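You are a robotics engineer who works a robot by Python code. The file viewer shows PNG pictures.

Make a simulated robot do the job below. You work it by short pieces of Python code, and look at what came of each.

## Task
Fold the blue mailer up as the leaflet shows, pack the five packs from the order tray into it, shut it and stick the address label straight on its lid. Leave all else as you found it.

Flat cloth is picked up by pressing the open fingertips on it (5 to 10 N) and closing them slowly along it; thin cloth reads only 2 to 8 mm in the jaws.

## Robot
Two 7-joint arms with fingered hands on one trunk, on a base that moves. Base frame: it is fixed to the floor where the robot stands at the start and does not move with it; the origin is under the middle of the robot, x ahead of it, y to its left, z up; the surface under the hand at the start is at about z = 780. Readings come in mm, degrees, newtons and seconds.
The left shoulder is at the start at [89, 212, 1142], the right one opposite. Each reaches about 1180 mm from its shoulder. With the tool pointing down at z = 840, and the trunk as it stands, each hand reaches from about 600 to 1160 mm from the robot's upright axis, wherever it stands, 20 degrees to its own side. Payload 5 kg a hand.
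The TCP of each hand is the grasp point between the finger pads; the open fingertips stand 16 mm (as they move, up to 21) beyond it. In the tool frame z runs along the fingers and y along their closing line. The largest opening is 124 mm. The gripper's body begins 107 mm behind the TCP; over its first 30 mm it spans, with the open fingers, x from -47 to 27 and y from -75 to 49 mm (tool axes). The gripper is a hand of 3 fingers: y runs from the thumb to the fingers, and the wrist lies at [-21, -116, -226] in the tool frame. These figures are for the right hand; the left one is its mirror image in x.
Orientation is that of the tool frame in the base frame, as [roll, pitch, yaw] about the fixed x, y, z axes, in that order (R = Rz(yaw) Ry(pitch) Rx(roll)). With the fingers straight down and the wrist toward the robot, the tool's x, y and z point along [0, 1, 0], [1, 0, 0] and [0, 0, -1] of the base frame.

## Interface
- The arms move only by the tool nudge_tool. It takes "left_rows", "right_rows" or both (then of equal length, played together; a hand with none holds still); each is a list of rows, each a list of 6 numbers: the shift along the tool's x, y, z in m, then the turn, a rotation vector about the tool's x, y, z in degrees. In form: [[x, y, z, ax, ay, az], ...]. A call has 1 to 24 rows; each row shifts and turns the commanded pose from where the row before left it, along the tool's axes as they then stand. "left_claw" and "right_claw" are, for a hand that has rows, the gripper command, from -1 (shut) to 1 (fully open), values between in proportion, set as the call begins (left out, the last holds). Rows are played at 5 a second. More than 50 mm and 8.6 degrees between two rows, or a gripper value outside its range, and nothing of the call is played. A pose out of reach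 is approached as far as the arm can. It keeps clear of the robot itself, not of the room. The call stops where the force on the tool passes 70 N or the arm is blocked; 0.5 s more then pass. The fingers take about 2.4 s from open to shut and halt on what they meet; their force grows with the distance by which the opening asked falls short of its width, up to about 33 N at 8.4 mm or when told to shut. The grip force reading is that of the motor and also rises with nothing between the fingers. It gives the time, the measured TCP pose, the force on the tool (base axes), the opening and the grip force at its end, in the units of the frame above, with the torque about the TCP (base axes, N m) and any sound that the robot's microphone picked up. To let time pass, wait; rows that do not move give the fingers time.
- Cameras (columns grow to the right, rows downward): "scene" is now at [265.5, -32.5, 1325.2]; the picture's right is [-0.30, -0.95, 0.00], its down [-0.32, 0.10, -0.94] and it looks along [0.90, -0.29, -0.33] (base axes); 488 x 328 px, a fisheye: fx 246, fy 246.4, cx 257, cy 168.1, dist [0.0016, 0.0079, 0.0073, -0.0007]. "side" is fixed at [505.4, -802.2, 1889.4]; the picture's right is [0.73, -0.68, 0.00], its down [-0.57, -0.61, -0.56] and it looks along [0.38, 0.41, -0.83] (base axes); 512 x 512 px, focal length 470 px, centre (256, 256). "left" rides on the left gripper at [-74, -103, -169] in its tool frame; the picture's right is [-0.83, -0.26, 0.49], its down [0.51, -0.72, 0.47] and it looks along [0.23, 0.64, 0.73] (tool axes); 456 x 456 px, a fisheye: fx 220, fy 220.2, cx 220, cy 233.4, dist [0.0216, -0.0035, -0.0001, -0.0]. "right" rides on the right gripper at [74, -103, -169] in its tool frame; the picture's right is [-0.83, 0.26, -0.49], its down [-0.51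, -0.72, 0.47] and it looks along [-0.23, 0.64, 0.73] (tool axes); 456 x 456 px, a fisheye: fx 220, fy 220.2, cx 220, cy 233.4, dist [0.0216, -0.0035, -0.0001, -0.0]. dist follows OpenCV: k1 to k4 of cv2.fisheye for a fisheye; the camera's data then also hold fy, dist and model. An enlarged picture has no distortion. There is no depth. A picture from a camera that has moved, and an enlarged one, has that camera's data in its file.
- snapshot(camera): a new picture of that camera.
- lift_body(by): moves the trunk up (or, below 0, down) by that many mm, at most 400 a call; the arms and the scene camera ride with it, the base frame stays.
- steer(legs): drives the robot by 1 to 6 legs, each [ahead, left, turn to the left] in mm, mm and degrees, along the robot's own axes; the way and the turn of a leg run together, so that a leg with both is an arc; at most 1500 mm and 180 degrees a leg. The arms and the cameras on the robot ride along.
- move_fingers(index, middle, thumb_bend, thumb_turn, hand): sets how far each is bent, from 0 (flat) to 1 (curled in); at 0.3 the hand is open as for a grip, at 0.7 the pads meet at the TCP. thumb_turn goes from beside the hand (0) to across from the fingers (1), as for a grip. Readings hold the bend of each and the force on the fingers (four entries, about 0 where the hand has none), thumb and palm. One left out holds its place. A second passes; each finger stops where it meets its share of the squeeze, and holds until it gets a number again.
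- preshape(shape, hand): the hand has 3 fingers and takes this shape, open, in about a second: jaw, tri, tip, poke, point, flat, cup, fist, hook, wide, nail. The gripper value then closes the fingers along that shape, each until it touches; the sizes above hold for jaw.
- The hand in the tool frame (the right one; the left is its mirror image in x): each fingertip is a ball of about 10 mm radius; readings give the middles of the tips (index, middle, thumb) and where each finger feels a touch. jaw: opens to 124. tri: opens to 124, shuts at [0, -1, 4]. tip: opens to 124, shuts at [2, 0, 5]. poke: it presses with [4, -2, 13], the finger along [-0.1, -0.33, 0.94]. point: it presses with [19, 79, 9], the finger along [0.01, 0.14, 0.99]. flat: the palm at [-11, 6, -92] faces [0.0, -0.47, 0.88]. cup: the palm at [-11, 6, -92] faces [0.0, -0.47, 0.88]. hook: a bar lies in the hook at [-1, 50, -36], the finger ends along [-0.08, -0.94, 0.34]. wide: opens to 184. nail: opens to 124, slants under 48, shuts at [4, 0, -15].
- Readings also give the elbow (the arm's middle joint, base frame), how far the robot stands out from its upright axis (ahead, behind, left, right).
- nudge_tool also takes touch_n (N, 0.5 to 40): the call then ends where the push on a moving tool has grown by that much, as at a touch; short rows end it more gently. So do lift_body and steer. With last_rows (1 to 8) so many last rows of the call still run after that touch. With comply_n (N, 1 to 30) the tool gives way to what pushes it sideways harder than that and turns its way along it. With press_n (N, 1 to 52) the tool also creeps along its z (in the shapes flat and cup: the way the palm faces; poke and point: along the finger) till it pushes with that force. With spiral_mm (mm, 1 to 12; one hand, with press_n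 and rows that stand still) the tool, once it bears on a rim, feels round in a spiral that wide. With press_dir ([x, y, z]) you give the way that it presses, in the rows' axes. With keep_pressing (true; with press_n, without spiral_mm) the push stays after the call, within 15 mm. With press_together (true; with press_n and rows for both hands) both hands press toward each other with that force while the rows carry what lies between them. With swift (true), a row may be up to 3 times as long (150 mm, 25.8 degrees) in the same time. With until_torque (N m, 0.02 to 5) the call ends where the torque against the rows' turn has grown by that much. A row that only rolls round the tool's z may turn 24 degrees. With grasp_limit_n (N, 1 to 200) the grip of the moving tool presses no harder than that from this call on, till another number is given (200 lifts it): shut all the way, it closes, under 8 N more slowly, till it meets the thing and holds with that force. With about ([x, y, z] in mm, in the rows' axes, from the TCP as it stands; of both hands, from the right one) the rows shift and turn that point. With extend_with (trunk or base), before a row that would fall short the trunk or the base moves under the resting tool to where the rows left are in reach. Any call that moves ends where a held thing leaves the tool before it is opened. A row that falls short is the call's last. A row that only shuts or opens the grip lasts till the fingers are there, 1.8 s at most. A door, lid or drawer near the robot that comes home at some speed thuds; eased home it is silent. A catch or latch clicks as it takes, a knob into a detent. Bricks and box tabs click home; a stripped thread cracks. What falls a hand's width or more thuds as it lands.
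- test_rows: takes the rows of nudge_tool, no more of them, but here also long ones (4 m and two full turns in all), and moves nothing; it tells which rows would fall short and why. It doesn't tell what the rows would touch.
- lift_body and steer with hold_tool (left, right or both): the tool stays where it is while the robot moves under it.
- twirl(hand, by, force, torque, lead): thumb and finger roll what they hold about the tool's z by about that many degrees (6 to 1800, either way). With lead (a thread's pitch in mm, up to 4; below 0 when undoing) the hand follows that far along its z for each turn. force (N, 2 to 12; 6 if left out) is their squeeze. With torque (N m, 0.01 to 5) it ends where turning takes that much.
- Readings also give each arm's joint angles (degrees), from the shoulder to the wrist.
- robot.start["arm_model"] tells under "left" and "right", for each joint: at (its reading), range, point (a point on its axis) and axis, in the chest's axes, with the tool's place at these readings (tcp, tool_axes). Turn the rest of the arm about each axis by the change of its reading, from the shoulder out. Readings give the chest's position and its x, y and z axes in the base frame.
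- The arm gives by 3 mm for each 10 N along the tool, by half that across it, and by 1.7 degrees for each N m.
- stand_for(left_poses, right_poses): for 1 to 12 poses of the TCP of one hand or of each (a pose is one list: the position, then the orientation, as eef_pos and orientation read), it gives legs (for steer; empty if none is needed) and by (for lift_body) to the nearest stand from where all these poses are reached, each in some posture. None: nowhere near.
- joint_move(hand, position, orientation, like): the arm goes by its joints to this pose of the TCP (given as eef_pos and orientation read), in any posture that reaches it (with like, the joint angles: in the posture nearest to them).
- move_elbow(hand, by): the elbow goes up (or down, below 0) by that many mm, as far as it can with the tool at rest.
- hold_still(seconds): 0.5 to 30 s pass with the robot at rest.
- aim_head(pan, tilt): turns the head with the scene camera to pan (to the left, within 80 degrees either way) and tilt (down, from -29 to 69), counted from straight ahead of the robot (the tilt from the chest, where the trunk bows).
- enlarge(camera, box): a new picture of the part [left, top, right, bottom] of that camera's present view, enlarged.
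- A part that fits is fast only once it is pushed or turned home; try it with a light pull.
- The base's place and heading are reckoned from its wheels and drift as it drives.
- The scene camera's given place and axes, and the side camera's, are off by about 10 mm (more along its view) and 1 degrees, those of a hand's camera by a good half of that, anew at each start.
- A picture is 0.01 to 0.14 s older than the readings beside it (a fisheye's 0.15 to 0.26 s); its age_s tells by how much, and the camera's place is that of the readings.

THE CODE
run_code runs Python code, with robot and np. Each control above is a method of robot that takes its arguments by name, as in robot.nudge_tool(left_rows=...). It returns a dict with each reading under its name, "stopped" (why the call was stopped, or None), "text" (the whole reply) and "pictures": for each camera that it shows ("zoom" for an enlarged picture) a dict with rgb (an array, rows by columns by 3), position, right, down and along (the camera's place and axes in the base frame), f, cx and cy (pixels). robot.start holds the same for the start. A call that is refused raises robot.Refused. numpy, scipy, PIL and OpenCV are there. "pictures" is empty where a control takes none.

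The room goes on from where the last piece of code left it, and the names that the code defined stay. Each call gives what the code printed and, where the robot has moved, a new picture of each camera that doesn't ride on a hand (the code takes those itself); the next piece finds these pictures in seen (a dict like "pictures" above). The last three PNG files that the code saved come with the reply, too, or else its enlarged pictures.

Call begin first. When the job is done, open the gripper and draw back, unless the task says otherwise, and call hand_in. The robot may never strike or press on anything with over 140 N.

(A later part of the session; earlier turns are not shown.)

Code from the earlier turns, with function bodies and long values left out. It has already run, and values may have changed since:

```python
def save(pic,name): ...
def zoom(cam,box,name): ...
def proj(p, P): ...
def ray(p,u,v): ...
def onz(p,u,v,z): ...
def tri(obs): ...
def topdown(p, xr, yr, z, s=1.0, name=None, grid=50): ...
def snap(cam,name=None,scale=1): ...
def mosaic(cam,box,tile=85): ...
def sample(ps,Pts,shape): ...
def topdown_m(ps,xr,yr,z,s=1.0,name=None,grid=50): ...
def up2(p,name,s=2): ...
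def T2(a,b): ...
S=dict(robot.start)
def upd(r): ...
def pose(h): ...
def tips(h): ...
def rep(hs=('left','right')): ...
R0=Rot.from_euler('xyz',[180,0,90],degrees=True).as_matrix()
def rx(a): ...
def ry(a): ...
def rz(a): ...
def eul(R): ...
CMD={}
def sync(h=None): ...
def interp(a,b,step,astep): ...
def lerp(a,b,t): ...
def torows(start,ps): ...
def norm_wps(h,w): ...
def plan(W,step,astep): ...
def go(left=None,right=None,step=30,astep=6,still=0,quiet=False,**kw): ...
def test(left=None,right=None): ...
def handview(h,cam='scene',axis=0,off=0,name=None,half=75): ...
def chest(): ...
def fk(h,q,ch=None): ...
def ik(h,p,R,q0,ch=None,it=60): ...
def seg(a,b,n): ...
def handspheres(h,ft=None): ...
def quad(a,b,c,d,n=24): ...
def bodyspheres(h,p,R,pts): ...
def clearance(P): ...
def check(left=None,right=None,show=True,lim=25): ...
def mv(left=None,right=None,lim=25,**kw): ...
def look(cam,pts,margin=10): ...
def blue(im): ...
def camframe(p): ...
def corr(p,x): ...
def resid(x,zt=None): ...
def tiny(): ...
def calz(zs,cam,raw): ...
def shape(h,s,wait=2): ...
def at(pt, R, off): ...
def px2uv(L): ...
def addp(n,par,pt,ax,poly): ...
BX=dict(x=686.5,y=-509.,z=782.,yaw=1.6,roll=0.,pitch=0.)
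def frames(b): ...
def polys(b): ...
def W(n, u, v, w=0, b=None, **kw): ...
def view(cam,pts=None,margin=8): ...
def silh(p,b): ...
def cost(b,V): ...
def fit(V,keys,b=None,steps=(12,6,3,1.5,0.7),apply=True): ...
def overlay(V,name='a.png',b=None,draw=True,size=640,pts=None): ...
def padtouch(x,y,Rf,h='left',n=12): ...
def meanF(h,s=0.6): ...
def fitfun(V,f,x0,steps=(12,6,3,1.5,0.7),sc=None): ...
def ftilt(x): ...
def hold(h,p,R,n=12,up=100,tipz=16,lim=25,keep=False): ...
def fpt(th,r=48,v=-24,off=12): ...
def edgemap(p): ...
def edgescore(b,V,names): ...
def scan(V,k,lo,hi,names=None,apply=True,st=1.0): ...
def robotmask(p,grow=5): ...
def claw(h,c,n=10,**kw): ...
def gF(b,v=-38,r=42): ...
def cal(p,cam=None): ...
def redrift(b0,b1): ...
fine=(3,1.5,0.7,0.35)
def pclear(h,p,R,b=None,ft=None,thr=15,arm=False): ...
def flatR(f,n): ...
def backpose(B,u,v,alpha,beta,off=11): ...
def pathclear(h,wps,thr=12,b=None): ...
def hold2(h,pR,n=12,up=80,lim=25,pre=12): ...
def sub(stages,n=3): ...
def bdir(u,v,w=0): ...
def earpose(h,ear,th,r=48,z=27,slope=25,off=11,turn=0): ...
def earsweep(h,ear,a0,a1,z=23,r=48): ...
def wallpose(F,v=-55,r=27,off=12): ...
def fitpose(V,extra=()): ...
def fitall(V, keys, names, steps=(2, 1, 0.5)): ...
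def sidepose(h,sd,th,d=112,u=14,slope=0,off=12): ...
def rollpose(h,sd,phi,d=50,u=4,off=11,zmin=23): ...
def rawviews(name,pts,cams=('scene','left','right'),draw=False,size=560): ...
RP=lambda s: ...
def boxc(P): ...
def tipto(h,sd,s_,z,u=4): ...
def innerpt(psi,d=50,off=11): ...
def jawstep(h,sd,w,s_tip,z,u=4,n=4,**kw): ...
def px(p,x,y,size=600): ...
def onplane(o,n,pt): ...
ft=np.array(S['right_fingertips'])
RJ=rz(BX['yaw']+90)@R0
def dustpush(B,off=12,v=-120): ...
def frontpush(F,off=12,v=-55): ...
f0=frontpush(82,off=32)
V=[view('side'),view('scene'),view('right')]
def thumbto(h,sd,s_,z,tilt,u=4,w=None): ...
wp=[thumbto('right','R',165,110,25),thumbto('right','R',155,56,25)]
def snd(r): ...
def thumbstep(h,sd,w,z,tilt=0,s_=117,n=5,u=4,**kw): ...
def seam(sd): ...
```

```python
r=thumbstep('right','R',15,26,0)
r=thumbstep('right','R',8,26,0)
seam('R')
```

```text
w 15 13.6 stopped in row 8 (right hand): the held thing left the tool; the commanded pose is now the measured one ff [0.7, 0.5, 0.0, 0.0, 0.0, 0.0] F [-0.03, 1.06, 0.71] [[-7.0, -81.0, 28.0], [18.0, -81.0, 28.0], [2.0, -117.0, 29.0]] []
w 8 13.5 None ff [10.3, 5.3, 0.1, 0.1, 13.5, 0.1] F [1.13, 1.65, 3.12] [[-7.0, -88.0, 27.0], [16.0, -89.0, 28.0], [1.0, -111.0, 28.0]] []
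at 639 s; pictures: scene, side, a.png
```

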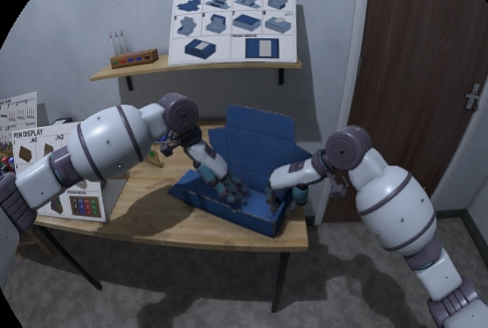

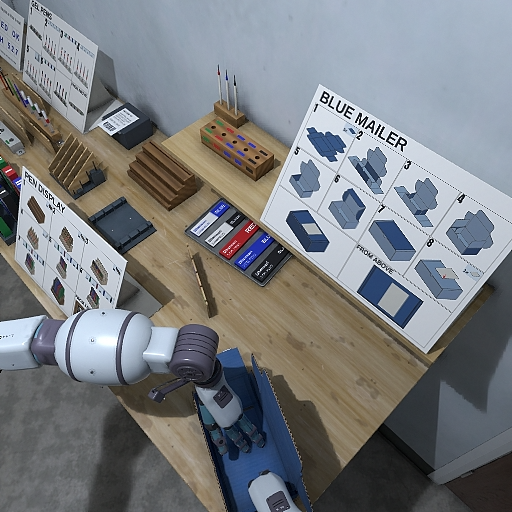

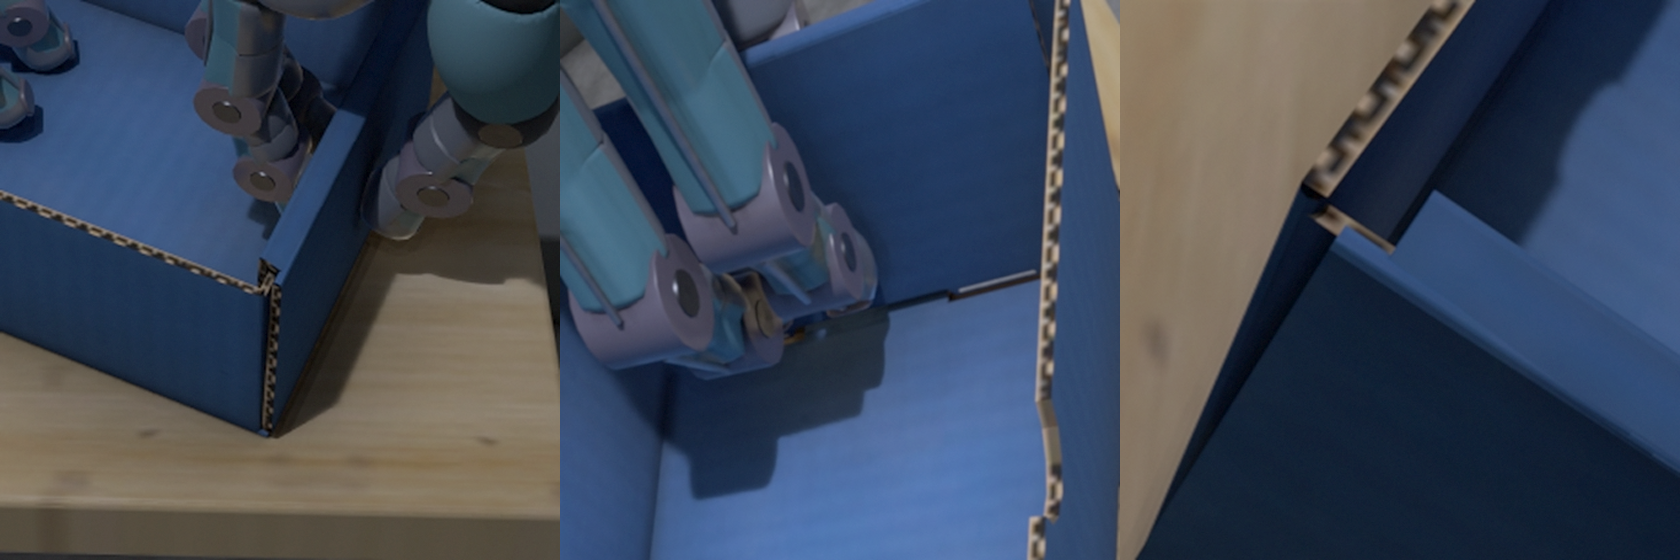

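```python
print([l for l in r['text'].split('\n') if not l.startswith(('left_','right_'))], [k for k in r.keys()])
z2=view('left',[W('base',-36,-100,2)],margin=8)
z1=view('scene',[W('base',-66,-100,66)],margin=8)
overlay([z2,z1],size=600,draw=False)
```

```text
['clock: 638.8', "right joints allow a turn about the tool's z of: [90.0, -170.0]", 'trunk travel left (down, up): [-364.0, 200.0]', 'robot x, y, heading: [-95.7, -686.5, -0.5]', 'stands out: [799.0, 281.0, 622.0, 511.0]', 'chest position: [-30.9, -685.4, 1180.7]', 'chest axes: [[0.8497, -0.0107, -0.5271], [0.0126, 0.9999, -0.0001], [0.5271, -0.0065, 0.8498]]', 'head pan, tilt: [3.0, 39.9]'] ['stopped', 'text', 'clock', 'left_eef_pos', 'left_orientation', 'left_contact_force', 'left_mean force', 'left_torque', 'left_width', 'left_grip_force', 'left_shape', 'left_bend', 'left_finger forces', 'left_fingertips', 'left_touch', 'left_joint angles', 'left_elbow', 'right_eef_pos', 'right_orientation', 'right_contact_force', 'right_mean force', 'right_torque', 'right_width', 'right_grip_force', 'right_shape', 'right_bend', 'right_finger forces', 'right_fingertips', 'right_touch', 'right_joint angles', 'right_elbow', "right joints allow a turn about the tool's z of", 'trunk travel left (down, up)', 'robot x, y, heading', 'stands out', 'chest position', 'chest axes', 'head pan, tilt', 'pictures']
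at 639 s; pictures: a.png
```

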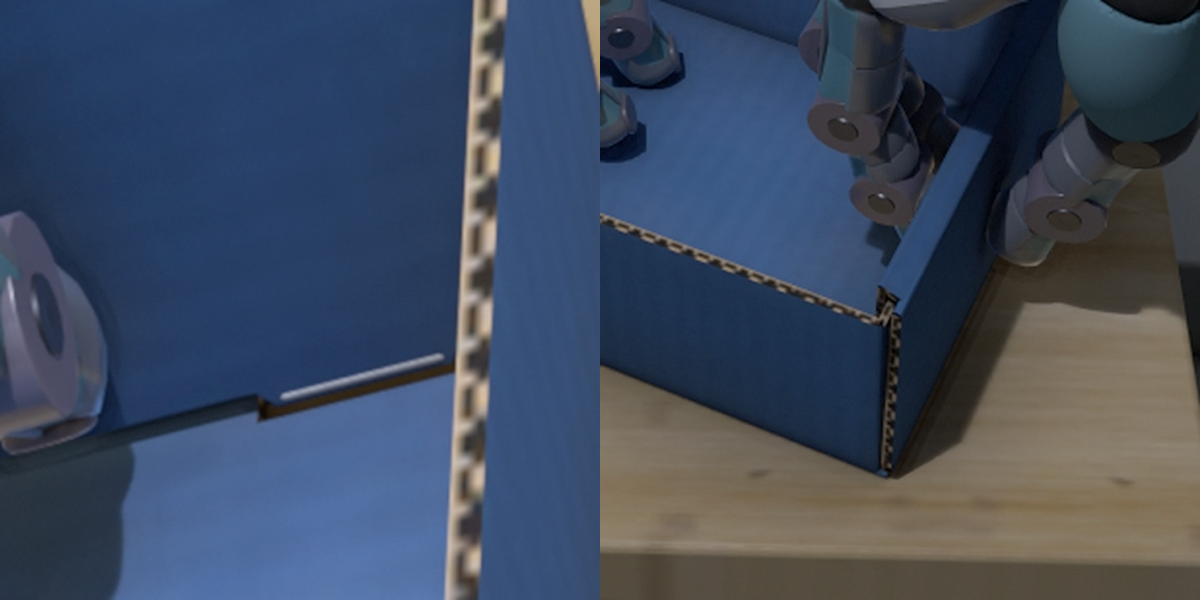

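```python
SOUNDS=[]
def upd(r):
    for k,v in r.items():
        if k not in('pictures',): S[k]=v
    for h in('left','right'):
        if h+'_eef_pos' in r and h+'_touch' not in r: S[h+'_touch']=None
    known=('clock','left','right','trunk travel','robot x','stands out','chest ','head pan','stopped in')
    ex=[l for l in r['text'].split('\n') if l and not l.startswith(known)]
    if ex: print('>>',ex); SOUNDS.append((r.get('clock'),ex))
    return r
r=claw('right',-1,6); rep('right')
r=go(right=(CMD['right'][0]+[0,0,-7],None),step=1,still=3,touch_n=25); print(S['right_finger forces'])
z2=view('left',[W('base',-36,-100,2)],margin=8)
z1=view('scene',[W('base',-66,-100,66)],margin=8)
overlay([z2,z1],size=600,draw=False)
```

```text
right claw -1 w 10.7 grip 33.1 [[5.9, 13.6, 4.3], [-15.2, 12.8, 2.3], [-0.3, -9.1, 2.8]] [18.9, 9.6, 0.1, 0.1, 27.5, 0.0] None
t 640.5 stopped: None []
  right pos [ 590.8 -727.6  812.3] ori [179.7   0.1 160.3] F [-0.6  1.6  3.7] T [0.11, 0.0, 0.03] w 10.7 ff [18.9, 9.6, 0.1, 0.1, 27.5, 0.0] elbow [  270.5 -1109.4   848.1] q [ 69.6  28.1 -35.4 107.2  63.7 -84.2 -22.5]
t 643.0 stopped: None []
  right pos [ 590.  -728.2  811.6] ori [179.7   0.3 160.4] F [-1.5  1.7 15. ] T [0.1, 0.02, 0.01] w 10.4 ff [18.9, 10.5, 0.0, 0.0, 28.4, 0.0] elbow [  270.5 -1109.4   848.1] q [ 69.5  28.1 -35.4 107.1  63.6 -84.  -22.6]
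   err right [-0.7  0.8  7.3] 0.4
[18.9, 10.5, 0.0, 0.0, 28.4, 0.0]
at 643 s; pictures: scene, side, a.png
```

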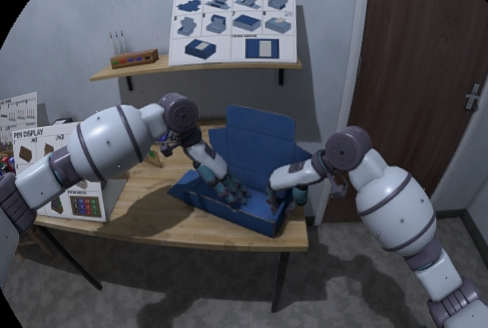

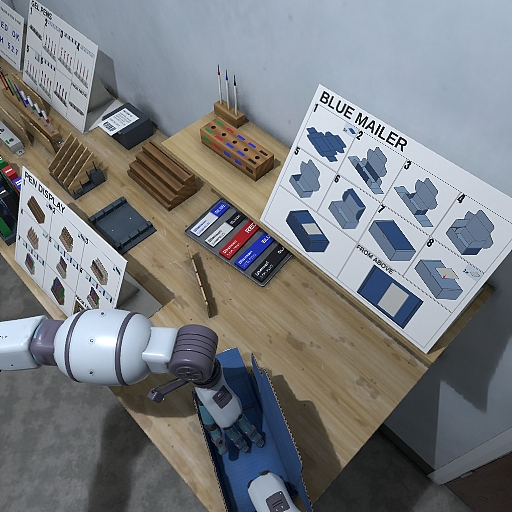

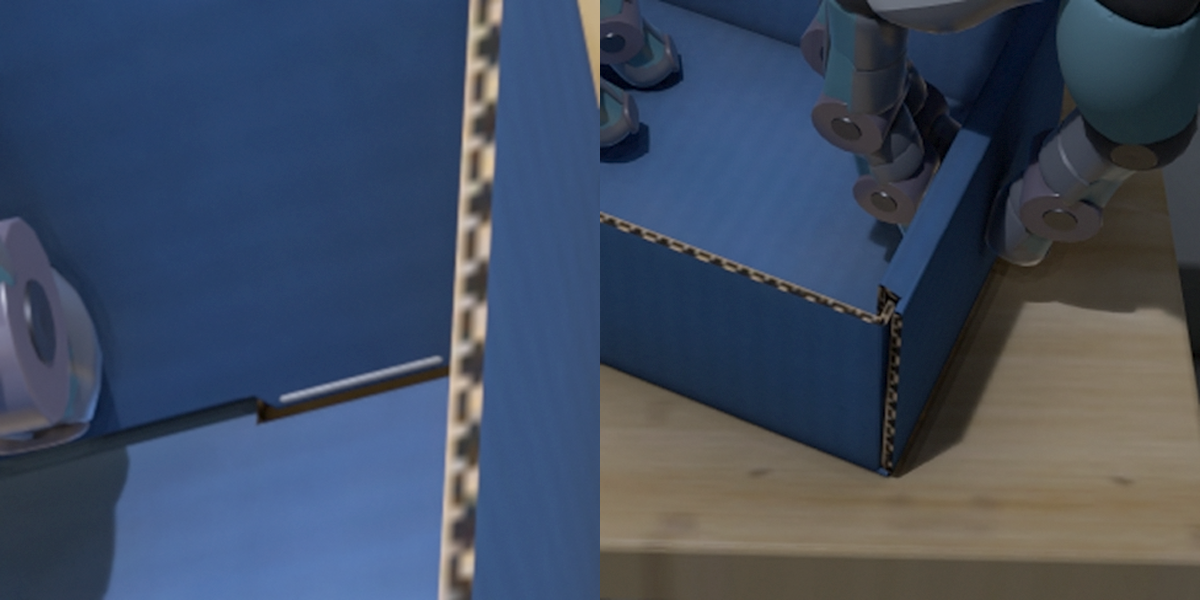

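```python
go(right=(CMD['right'][0]+[0,0,6],None),step=2,quiet=True)
r=claw('right',-1,6,grasp_limit_n=5); rep('right')
ftL=np.array(S['left_fingertips'])
RP2=rz(BX['yaw']-70)@ry(22)@R0
pp=at(W('base',-42,-100,84),RP2,ftL[1])
wp=[(CMD['left'][0]+[0,0,30],None),(CMD['left'][0]+bdir(-15,0,120),None),(pp[0]+[0,0,25],RP2),pp]
BX.update(sR=90,pR=70,iR=110,eFR=90,eBR=90)
print(pathclear('left',wp,15)); check(left=wp,lim=10)
```

```text
right claw -1 w 10.1 grip 5.5 [[9.0, 15.4, 5.2], [-16.2, 14.1, 4.3], [-0.8, -11.5, 3.0]] [2.0, 1.4, 0.0, 0.0, 1.5, 0.0] None
t 645.5 stopped: None []
  right pos [ 590.6 -728.3  812.2] ori [179.9   0.2 160.3] F [-0.4  2.2  3. ] T [0.01, 0.01, 0.0] w 10.1 ff [2.0, 1.4, 0.0, 0.0, 1.5, 0.0] elbow [  268.2 -1107.2   846.1] q [ 69.7  28.1 -35.5 107.1  63.5 -84.3 -22.3]
{'base:middle': 9, 'F:thumb': 15, 'sR:middle': 3, 'pR:middle': 0, 'iR:middle': 0, 'F:index': 11, 'eFR:index': 13, 'eFR:middle': 7, 'sR:index': 11, 'pR:index': 9, 'iR:index': 9}
check: every row is in reach {('both', 'hands'): (-10, 'middle', 'palm')} {'left': (array([105.,  44., -72., 112.,  87., -86., -23.]), 0, array([ 350., -173., 1074.]))}
at 645 s; pictures: scene, side
```

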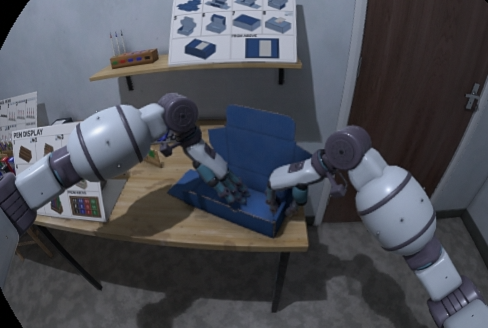

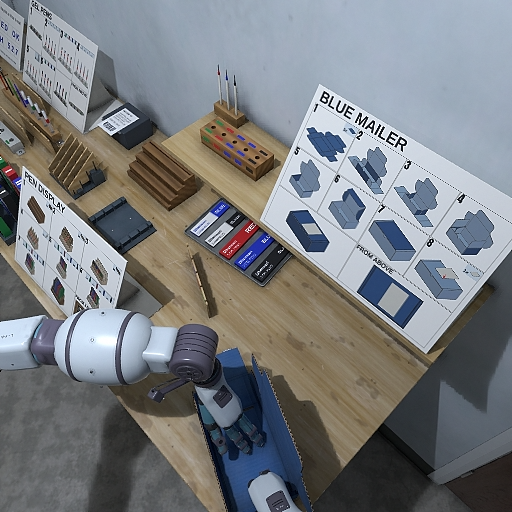

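```python
r=claw('right',-0.6,8); print(boxc(tips('right')))
z2=view('left',[W('base',-36,-100,2)],margin=8)
z1=view('scene',[W('base',-66,-100,66)],margin=8)
overlay([z2,z1],size=600,draw=False)
```

```text
right claw -0.6 w 26.4 grip 0.0 [[8.0, 21.3, 4.0], [-14.6, 22.0, 4.8], [0.1, -22.7, 2.5]] [0.6, 0.0, 0.1, 0.1, 0.0, 0.0] None
[[  -7.4  -82.5   25.2]
 [  15.2  -81.8   24.4]
 [   0.5 -126.5   26.7]]
at 649 s; pictures: scene, side, a.png
```

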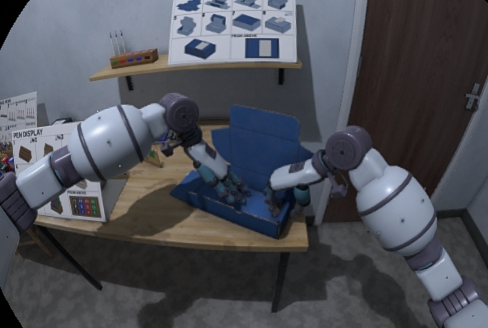

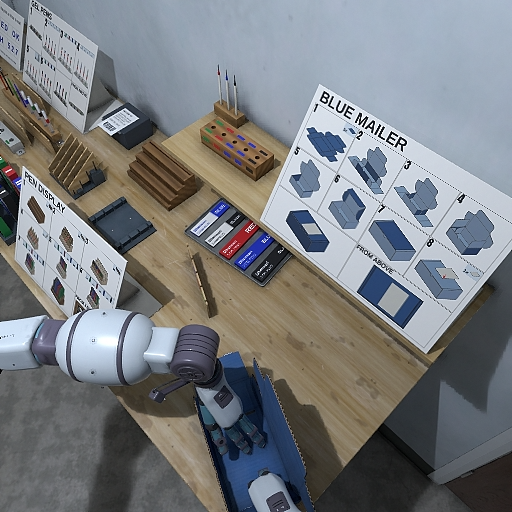

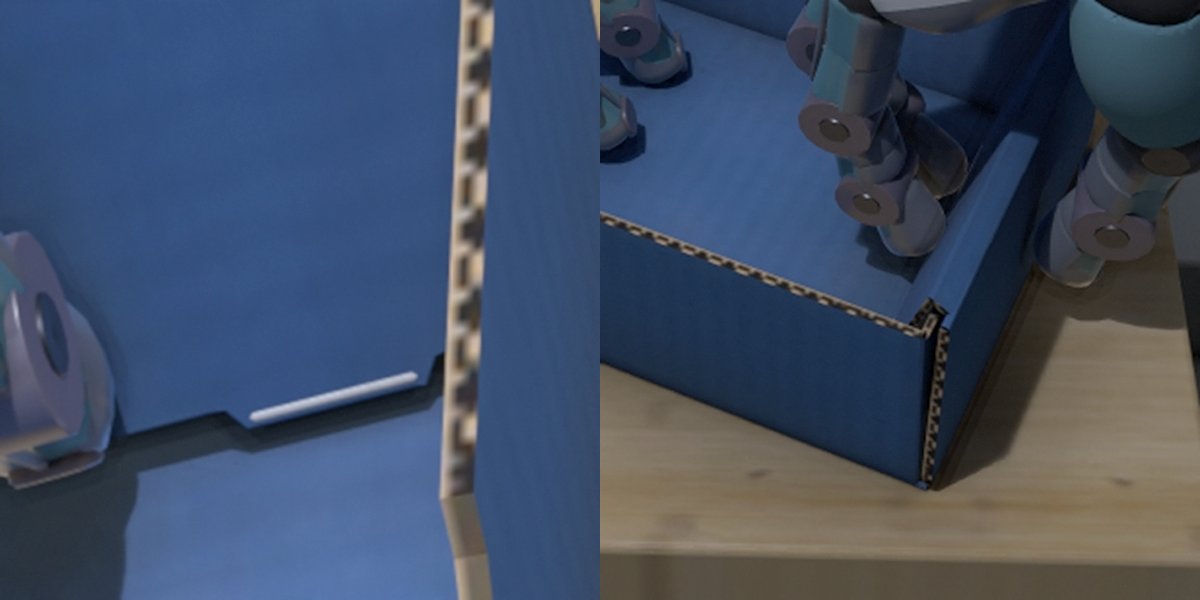

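```python
V=[view('side'),view('scene')]; fit(V,['yaw','x','y','B'],steps=fine); fit(V,['yaw','x','y','B'],steps=fine); scan(V,'F',75,100,['F','eFL'],st=0.5)
r=thumbstep('right','R',24,27,0,s_=122,u=20)
r=thumbstep('right','R',16,27,0,s_=117,u=20)
p=at(W('base',17,-104,30),rz(BX['yaw']+90)@R0,[0,0,0])
r=go(right=p,still=6,right_claw=-1,grasp_limit_n=7); print(S['right_finger forces'],boxc(tips('right')))
for yw,sl in ((-20,20),(-35,20),(-50,20)):
    RP2=rz(BX['yaw']+yw)@ry(sl)@R0
    pp=at(W('base',-45,-102,84),RP2,ftL[1])
    wp=[(CMD['left'][0]+[0,0,30],None),(CMD['left'][0]+bdir(-25,10,130),None),(pp[0]+bdir(-20,20,35),RP2),(pp[0]+[0,0,12],RP2),pp]
    print(yw,pclear('left',*pp)); check(left=wp,lim=10)
seam('R')
```

```text
{'yaw': -21.7, 'x': 624.1, 'y': -641.9, 'B': 88.0}
{'yaw': -21.7, 'x': 624.1, 'y': -641.9, 'B': 88.0}
F 85.5 per view [85.5 85.5] [2.8 1.7]
w 24 25.2 stopped in row 6 (right hand): the held thing left the tool; the commanded pose is now the measured one ff [0.3, 0.5, 0.0, 0.0, 0.1, 0.0] F [0.5, 1.0, 0.9] [[7.0, -78.0, 26.0], [31.0, -77.0, 27.0], [15.0, -123.0, 29.0]] []
w 16 23.3 None ff [0.7, 0.5, 0.1, 0.1, 1.8, 0.0] F [-1.01, -0.82, 1.21] [[8.0, -77.0, 27.0], [31.0, -77.0, 27.0], [17.0, -115.0, 29.0]] []
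t 655.2 stopped: None []
  right pos [ 603.2 -744.   810.6] ori [179.9   0.1 158.5] F [-0.4 -1.7 -0.2] T [0.02, -0.02, 0.0] w 16.8 ff [1.0, 0.4, 0.0, 0.0, 1.9, 0.1] elbow [  268.8 -1111.5   849. ] q [ 69.7  28.9 -34.6 106.1  63.6 -83.8 -22.4]
   err right [ 1.8  0.7 -1.4] 0.3
[1.0, 0.4, 0.0, 0.0, 1.9, 0.1] [[   9.3  -86.8   24.3]
 [  33.5  -85.5   25. ]
 [  17.3 -114.5   26. ]]
-20 {'eFR:middle': 5, 'sR:middle': 1, 'pR:middle': -1, 'iR:middle': -1}
check: every row is in reach {('both', 'hands'): (16, 'middle', 'palm')} {'left': (array([105.,  43., -75., 129.,  70., -87.,  42.]), 0, array([ 352., -176., 1068.]))}
-35 {'eFR:middle': 5, 'sR:index': 13, 'sR:middle': 1, 'pR:index': 14, 'pR:middle': -1, 'iR:middle': -1}
check: every row is in reach {('both', 'hands'): (20, 'middle', 'palm')} {'left': (array([103.,  45., -73., 126.,  75., -84.,  21.]), 0, array([ 338., -161., 1066.]))}
-50 {'F:index': 12, 'eFR:index': 14, 'eFR:middle': 5, 'sR:index': 10, 'sR:middle': 1, 'pR:index': 13, 'pR:middle': -1, 'iR:index': 13, 'iR:middle': -1}
check: every row is in reach {('both', 'hands'): (22, 'middle', 'palm')} {'left': (array([103.,  46., -72., 121.,  81., -83.,   1.]), 0, array([ 336., -158., 1065.]))}
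at 655 s; pictures: scene, side, a.png
```

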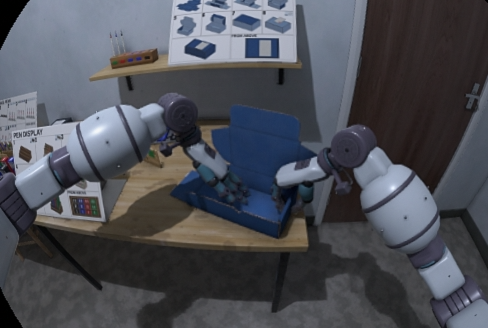

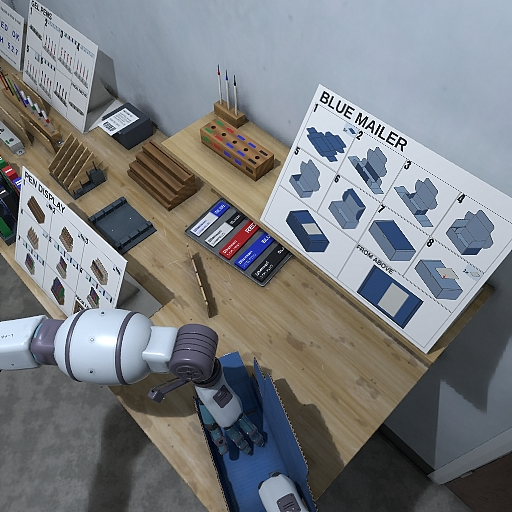

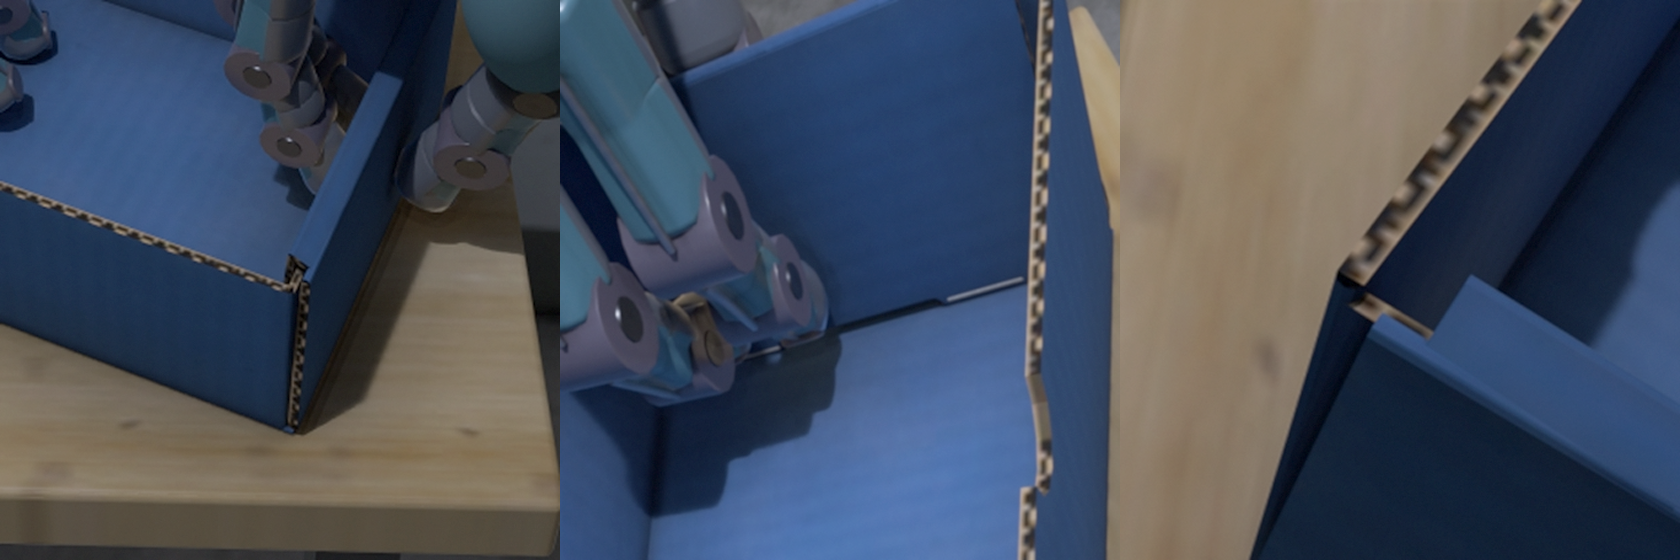

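```python
r=claw('right',-1,10,grasp_limit_n=9); print(boxc(tips('right')))
V=[view('side'),view('scene')]; fit(V,['yaw','x','y','B'],steps=fine)
RP2=rz(BX['yaw']-38)@ry(20)@R0
def spinepress(z): return at(W('base',-45,-102.5,z),RP2,ftL[1])
go(left=(CMD['left'][0]+[0,0,35],None),quiet=True,step=8); sync('left')
wp=[(CMD['left'][0]+bdir(-25,10,100),None),(spinepress(84)[0]+bdir(-20,20,35),RP2),spinepress(93)]
print(pathclear('left',wp,15)); mv(left=wp,lim=10,step=15)
V=[view('side'),view('scene')]; fit(V,['yaw','x','y','B'],steps=fine)
z1=view('scene',[W('base',-45,-100,66)],margin=20); z3=view('right',[W('base',-45,-100,70)],margin=50); z4=view('left',[W('base',-45,-100,70)],margin=50)
overlay([z1,z3,z4],size=500,draw=False,pts=[W('base',-45,-102.5,73)])
```

```text
right claw -1 w 13.4 grip 8.4 [[8.9, 15.3, 4.0], [-16.2, 15.8, 3.5], [1.3, -11.5, 2.2]] [2.6, 1.5, 0.0, 0.1, 4.1, 0.0] None
[[   9.5  -87.2   24.7]
 [  34.6  -86.6   25.3]
 [  17.2 -114.    26.5]]
{'yaw': -20.9, 'x': 627.5, 'y': -642.2, 'B': 88.0}
{'eFR:middle': 14, 'sR:middle': 10, 'pR:middle': 8, 'iR:middle': 8}
t 664.5 stopped: None []
  left pos [ 467.6 -616.6  897. ] ori [-159.8    0.    30.7] F [-0.3  0.4  0.7] T [-0.01, -0.02, 0.02] w 0.0 ff [0.1, 0.0, 0.0, 0.1, 0.0, 0.0] elbow [ 337.7 -162.9 1064.4] q [103.3  45.  -71.5 124.5  76.9 -85.4  17.8]
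   err left [-0.3  0.9  0.4] 0.4
{'yaw': -21.0, 'x': 628.6, 'y': -640.8, 'B': 88.0}
at 664 s; pictures: scene, side, a.png
```

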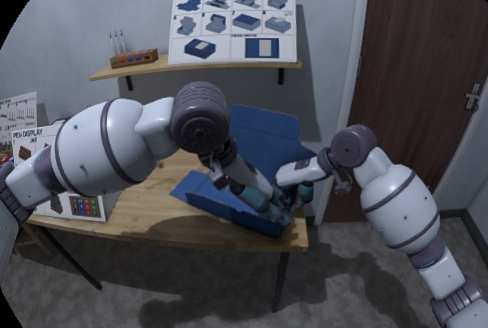

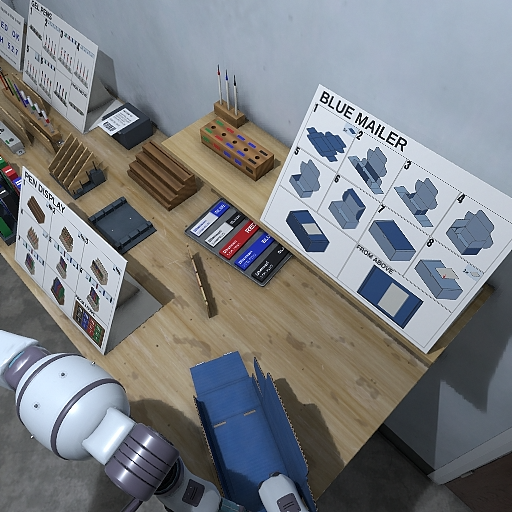

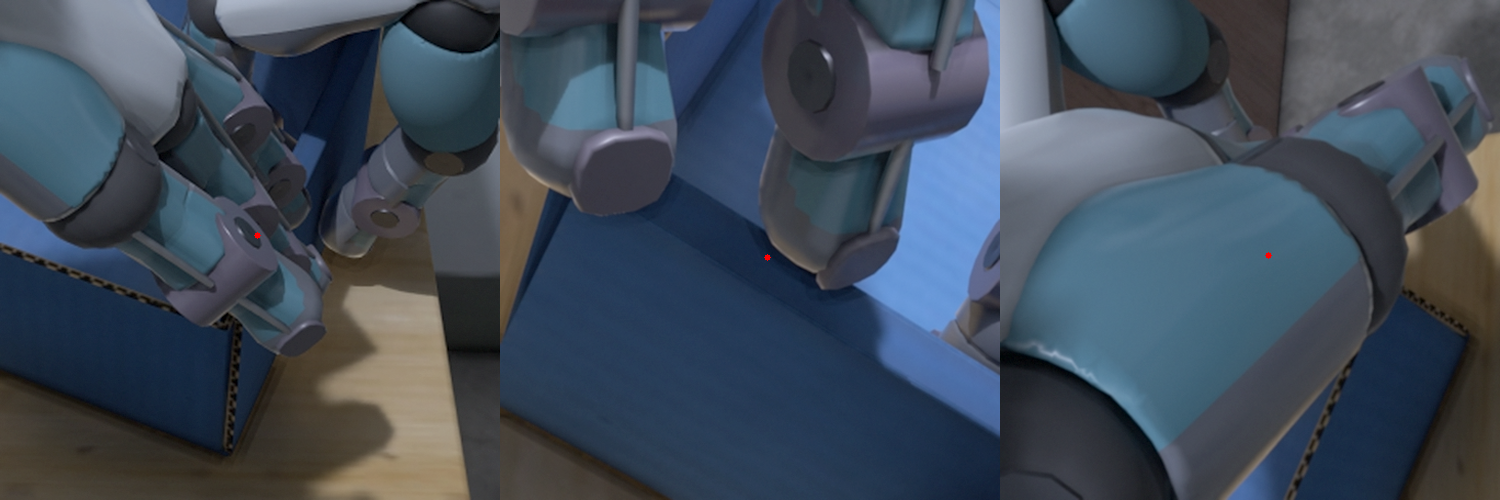

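```python
r=claw('right',-1,8,grasp_limit_n=12); print(boxc(tips('right')))
r=go(left=spinepress(72),step=2,touch_n=3); print(S['left_touch'],S['left_finger forces'],boxc(tips('left')))
pd=[float(x) for x in RP2.T@[0,0,-1]]
r=go(left=(None,None),still=8,press_n=14,press_dir=pd); sync('left'); print(S['left_touch'],S['left_finger forces'],boxc(tips('left'))); rep('right')
z1=view('scene',[W('base',-45,-100,66)],margin=20); z3=view('right',[W('base',-55,-100,70)],margin=35); z4=view('side',[W('base',36,-100,2)],margin=8)
overlay([z1,z3,z4],size=500,draw=False)
```

```text
right claw -1 w 9.9 grip 11.8 [[7.8, 14.0, 4.1], [-15.3, 14.1, 4.5], [-0.1, -10.9, 2.9]] [5.3, 3.2, 0.1, 0.0, 8.6, 0.1] None
[[   5.8  -91.2   25. ]
 [  28.9  -91.3   24.7]
 [  13.5 -116.2   26.2]]
t 668.6 stopped: stopped in row 9 (left hand): the force on the tool changed by as much as was asked; the commanded pose now lies on the row's line, as far along as the tool got []
  left pos [ 468.  -618.   884.9] ori [-160.7    0.    30.6] F [ 0.4 -1.2  0.5] T [-0.2, -0.1, -0.08] w 0.0 ff [0.0, 1.7, 0.0, 0.0, 0.0, 0.0] elbow [ 336.9 -159.7 1057.7] q [102.   45.5 -71.7 124.7  75.4 -84.   17.2]
   err left [0. 0. 0.] 0.0
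[None, [18.1, 129.9, -15.2], None] [0.0, 1.7, 0.0, 0.0, 0.0, 0.0] [[ -77.8 -119.4   87.4]
 [ -46.9 -106.1   81.1]
 [-123.6 -128.6  135. ]]
t 670.9 stopped: None []
  left pos [ 466.  -618.1  871.1] ori [-161.7    0.1   30.3] F [-1.5 -3.7  3. ] T [-0.47, -0.28, -0.53] w 0.0 ff [0.0, 5.6, 0.0, 0.1, 0.0, 0.0] elbow [ 331.5 -158.8 1050.8] q [100.4  46.  -72.  125.   73.8 -82.2  16.6]
   err left [ -2.   -0.1 -13.8] 1.0
[None, [19.8, 126.6, -22.2], None] [0.0, 5.6, 0.0, 0.1, 0.0, 0.0] [[ -77.2 -124.2   79.2]
 [ -47.1 -108.1   71.2]
 [-126.3 -129.2  122.7]]
t 670.9 stopped: None []
  right pos [ 601.8 -742.9  811.3] ori [179.7   0.1 158.4] F [-0.6  3.   1.1] T [0.1, -0.1, -0.08] w 9.2 ff [7.9, 2.9, 0.0, 0.0, 7.0, 0.0] elbow [  267.6 -1114.5   848.7] q [ 69.7  28.8 -34.6 106.1  63.6 -83.7 -22.3]
at 671 s; pictures: scene, side, a.png
```

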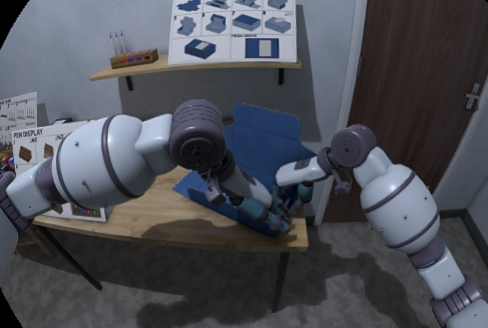

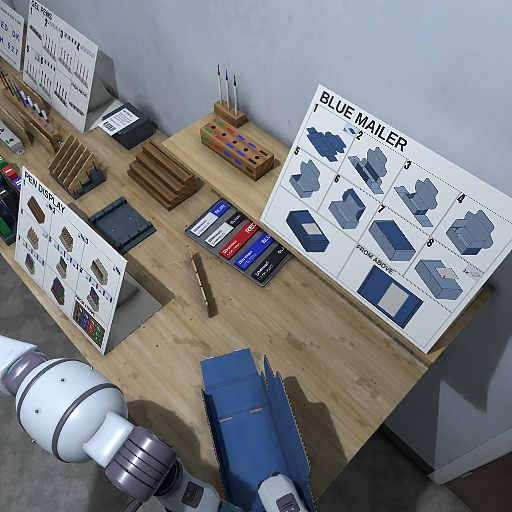

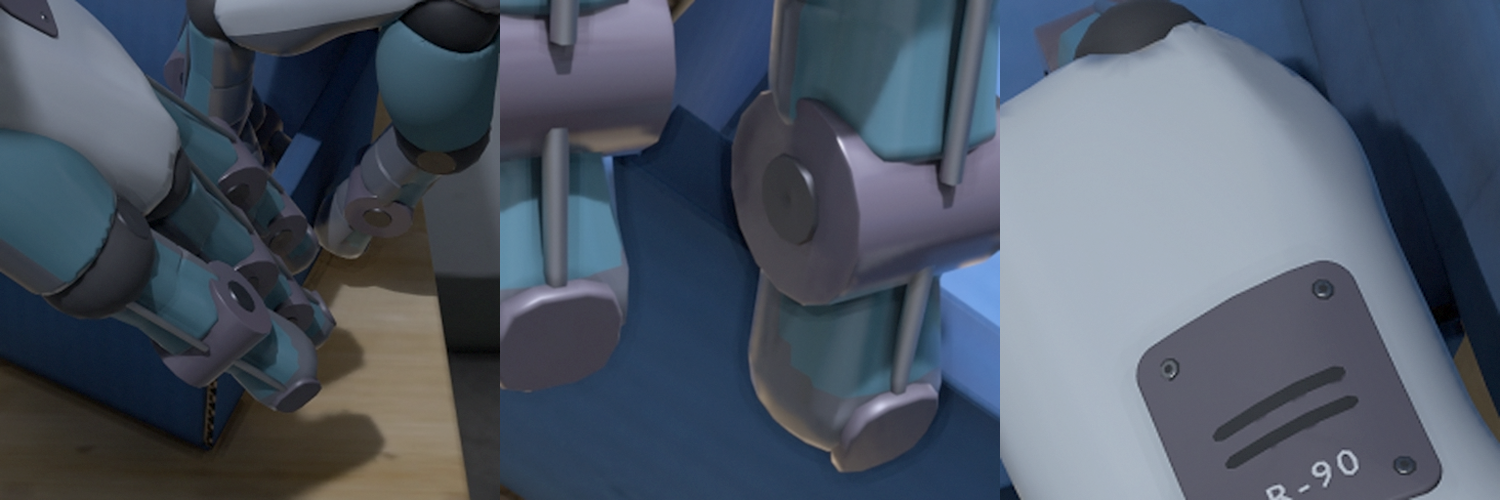

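```python
go(left=(CMD['left'][0]+[0,0,50],None),quiet=True,step=8); sync('left')
BX.update(yaw=-27,x=640)
V=[view('side'),view('scene')]; x,b=fitfun(V,lambda x:dict(BX,x=x[0],y=x[1],yaw=x[2],B=x[3]),[BX['x'],BX['y'],BX['yaw'],88],steps=(8,4,2,1,0.5),sc=[1,1,.3,.4]); print(x); BX.update(b)
print(boxc(tips('right')),S['right_finger forces'])
RP2=rz(BX['yaw']-68)@ry(-10)@R0
def spinepress(z,s_=107): return at(W('base',-44,-s_,z),RP2,ftL[1])
wp=[at(W('base',-60,-95,125),RP2,ftL[1]),spinepress(95)]
print(pathclear('left',wp,15),pclear('left',*spinepress(80))); check(left=wp+[spinepress(75)],lim=10)
overlay(V,size=500)
```

```text
[ 637.7 -642.8  -26.7   86.8]
[[   4.5  -92.2   24. ]
 [  27.9  -90.8   25. ]
 [  12.4 -116.2   25.5]] [7.3, 2.2, 0.0, 0.1, 9.0, 0.0]
{'sR:middle': 13, 'pR:middle': 12, 'iR:middle': 12} {'F:index': 2, 'eFR:index': 4, 'eFR:middle': 3, 'sR:index': 2, 'sR:middle': -2, 'pR:index': 5, 'pR:middle': -2, 'iR:index': 5, 'iR:middle': -2}
check: every row is in reach {('both', 'hands'): (17, 'middle', 'palm')} {'left': (array([ 82.,  49., -56., 106., 101., -66., -52.]), 0, array([ 263., -135.,  967.]))}
at 673 s; pictures: scene, side, a.png
```

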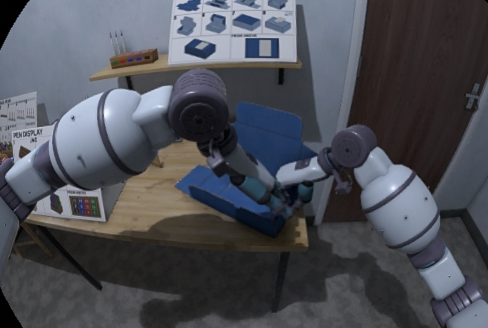

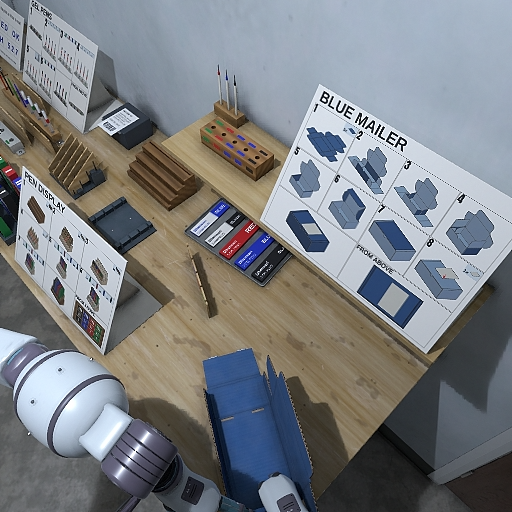

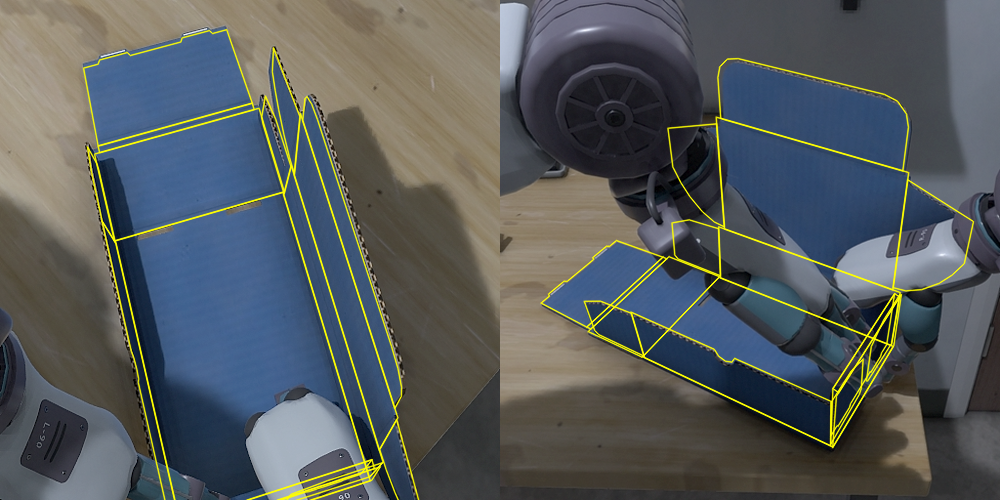

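```python
f=RP2@[0,0.882,0.471]; side=np.cross(f,[0,0,1]); side/=np.linalg.norm(side)
RP2=flatR(f,np.array([0,0,-1])+0.3*side)
wp=[at(W('base',-60,-95,125),RP2,ftL[1]),spinepress(93)]
print(pclear('left',*spinepress(80))); mv(left=wp,lim=8,step=12,quiet=True)
r=go(left=spinepress(72),step=2,touch_n=3); print(S['left_touch'],S['left_finger forces'],boxc(tips('left')))
for i in range(4):
    r=go(left=(CMD['left'][0]+[0,0,-4],None),step=1.5,still=2,quiet=True); print(S['left_touch'],S['left_finger forces'],S['left_contact_force'],boxc(tips('left'))[1],S['right_width'],S['right_finger forces'])
    if S['left_contact_force'][2]>13 or SOUNDS: break
z1=view('scene',[W('base',-45,-100,66)],margin=20); z3=view('right',[W('base',-55,-100,70)],margin=35); z4=view('left',[W('base',0,-100,2)],margin=40)
overlay([z1,z3,z4],size=500,draw=False)
```

```text
{'F:index': 11, 'eFR:index': 13, 'eFR:middle': 3, 'sR:index': 9, 'sR:middle': -2, 'pR:index': 11, 'pR:middle': -2, 'iR:index': 11, 'iR:middle': -2}
t 678.3 stopped: stopped in row 11 (left hand): the force on the tool changed by as much as was asked; the commanded pose now lies on the row's line, as far along as the tool got []
  left pos [ 520.8 -592.   821.2] ori [170.2  16.2   0.3] F [-0.7 -0.5  3.2] T [-0.35, -0.11, -0.08] w 0.0 ff [0.0, 3.2, 0.0, 0.1, 0.1, 0.1] elbow [ 274.2 -139.7  981.6] q [ 85.   49.1 -60.3 103.1 109.9 -69.6 -41.2]
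   err left [0. 0. 0.] 0.0
[None, [18.1, 128.3, -19.2], None] [0.0, 3.2, 0.0, 0.1, 0.1, 0.1] [[ -80.  -106.    87.4]
 [ -45.5 -106.9   80.8]
 [-127.5  -72.3  119.7]]
[None, [18.9, 128.1, -19.9], None] [0.0, 7.2, 0.1, 0.0, 0.0, 0.0] [-0.6, -1.1, 7.3] [ -46.8 -106.5   79.8] 8.6 [7.7, 1.4, 0.1, 0.0, 8.0, 0.1]
[None, [18.0, 127.9, -19.1], None] [0.0, 10.1, 0.0, 0.1, 0.0, 0.0] [-2.3, -2.0, 9.6] [ -45.1 -106.9   78.8] 8.6 [7.9, 1.4, 0.0, 0.0, 7.9, 0.0]
[None, [17.6, 128.5, -20.9], None] [0.0, 13.5, 0.0, 0.0, 0.0, 0.1] [-2.1, -2.3, 13.5] [ -46.3 -107.3   78.3] 8.5 [7.9, 1.4, 0.0, 0.0, 7.7, 0.1]
at 683 s; pictures: scene, side, a.png
```

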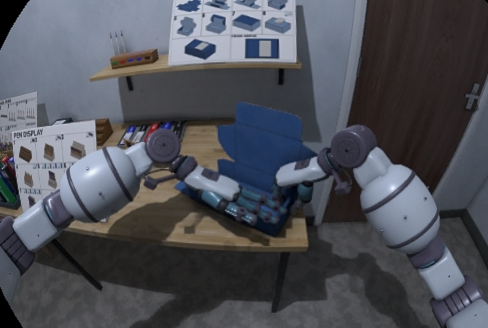

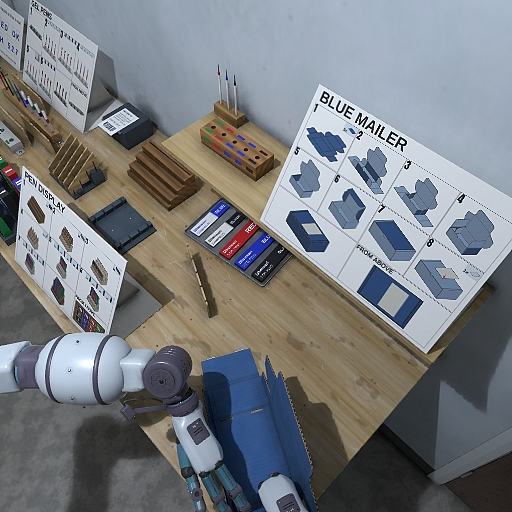

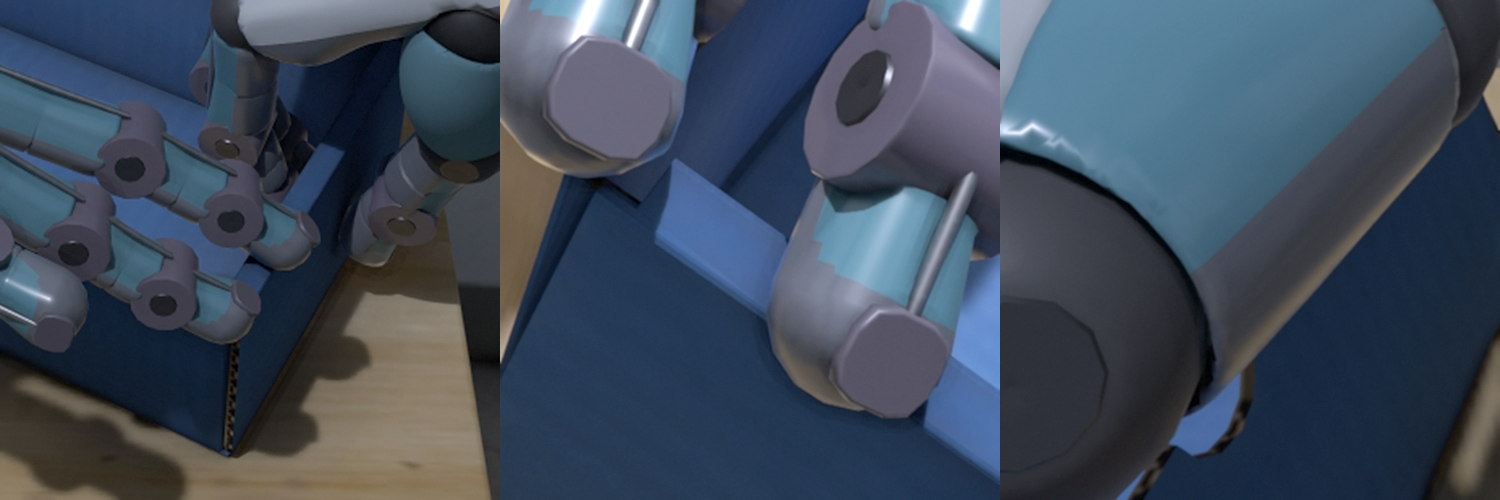

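```python
for i in range(3):
    r=go(left=(CMD['left'][0]+[0,0,-4],None),step=1.5,still=2,quiet=True); print(S['left_touch'],S['left_finger forces'],S['left_contact_force'],boxc(tips('left'))[1],S['right_width'],S['right_finger forces'],S['right_contact_force'])
    if S['left_contact_force'][2]>21 or SOUNDS: break
r=claw('right',-0.55,8); print(boxc(tips('right')),S['left_contact_force'])
z1=view('scene',[W('base',0,-100,40)],margin=24); z3=view('right',[W('base',-20,-100,50)],margin=60); z4=view('side',[W('base',20,-100,20)],margin=18)
overlay([z1,z3,z4],size=560,draw=False)
```

```text
[None, [16.8, 129.0, -21.6], None] [0.0, 16.1, 0.1, 0.0, 0.1, 0.0] [-1.3, -2.5, 15.9] [ -44.9 -106.7   77.3] 8.0 [8.2, 1.3, 0.1, 0.0, 7.4, 0.0] [2.8, 1.0, -0.6]
[None, [17.0, 128.4, -20.6], None] [0.1, 20.0, 0.0, 0.1, 0.1, 0.1] [-1.8, -2.6, 20.8] [ -47.3 -107.3   78.7] 8.0 [8.3, 1.2, 0.0, 0.0, 7.4, 0.0] [3.2, 1.2, -0.3]
[None, [17.0, 129.1, -21.9], None] [0.0, 24.0, 0.0, 0.0, 0.0, 0.0] [-3.2, -4.7, 23.5] [ -46.4 -106.7   79.2] 8.0 [8.2, 1.4, 0.1, 0.1, 7.0, 0.0] [3.0, 1.7, -0.7]
right claw -0.55 w 27.1 grip 0.0 [[8.3, 23.8, 4.7], [-15.1, 24.4, 5.5], [0.3, -25.3, 4.3]] [0.0, 0.0, 0.0, 0.0, 0.0, 0.0] None
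[[   2.9  -83.2   25.1]
 [  26.1  -80.5   24.3]
 [  15.3 -131.4   25.3]] [-2.1, -3.2, 25.7]
at 691 s; pictures: scene, side, a.png
```

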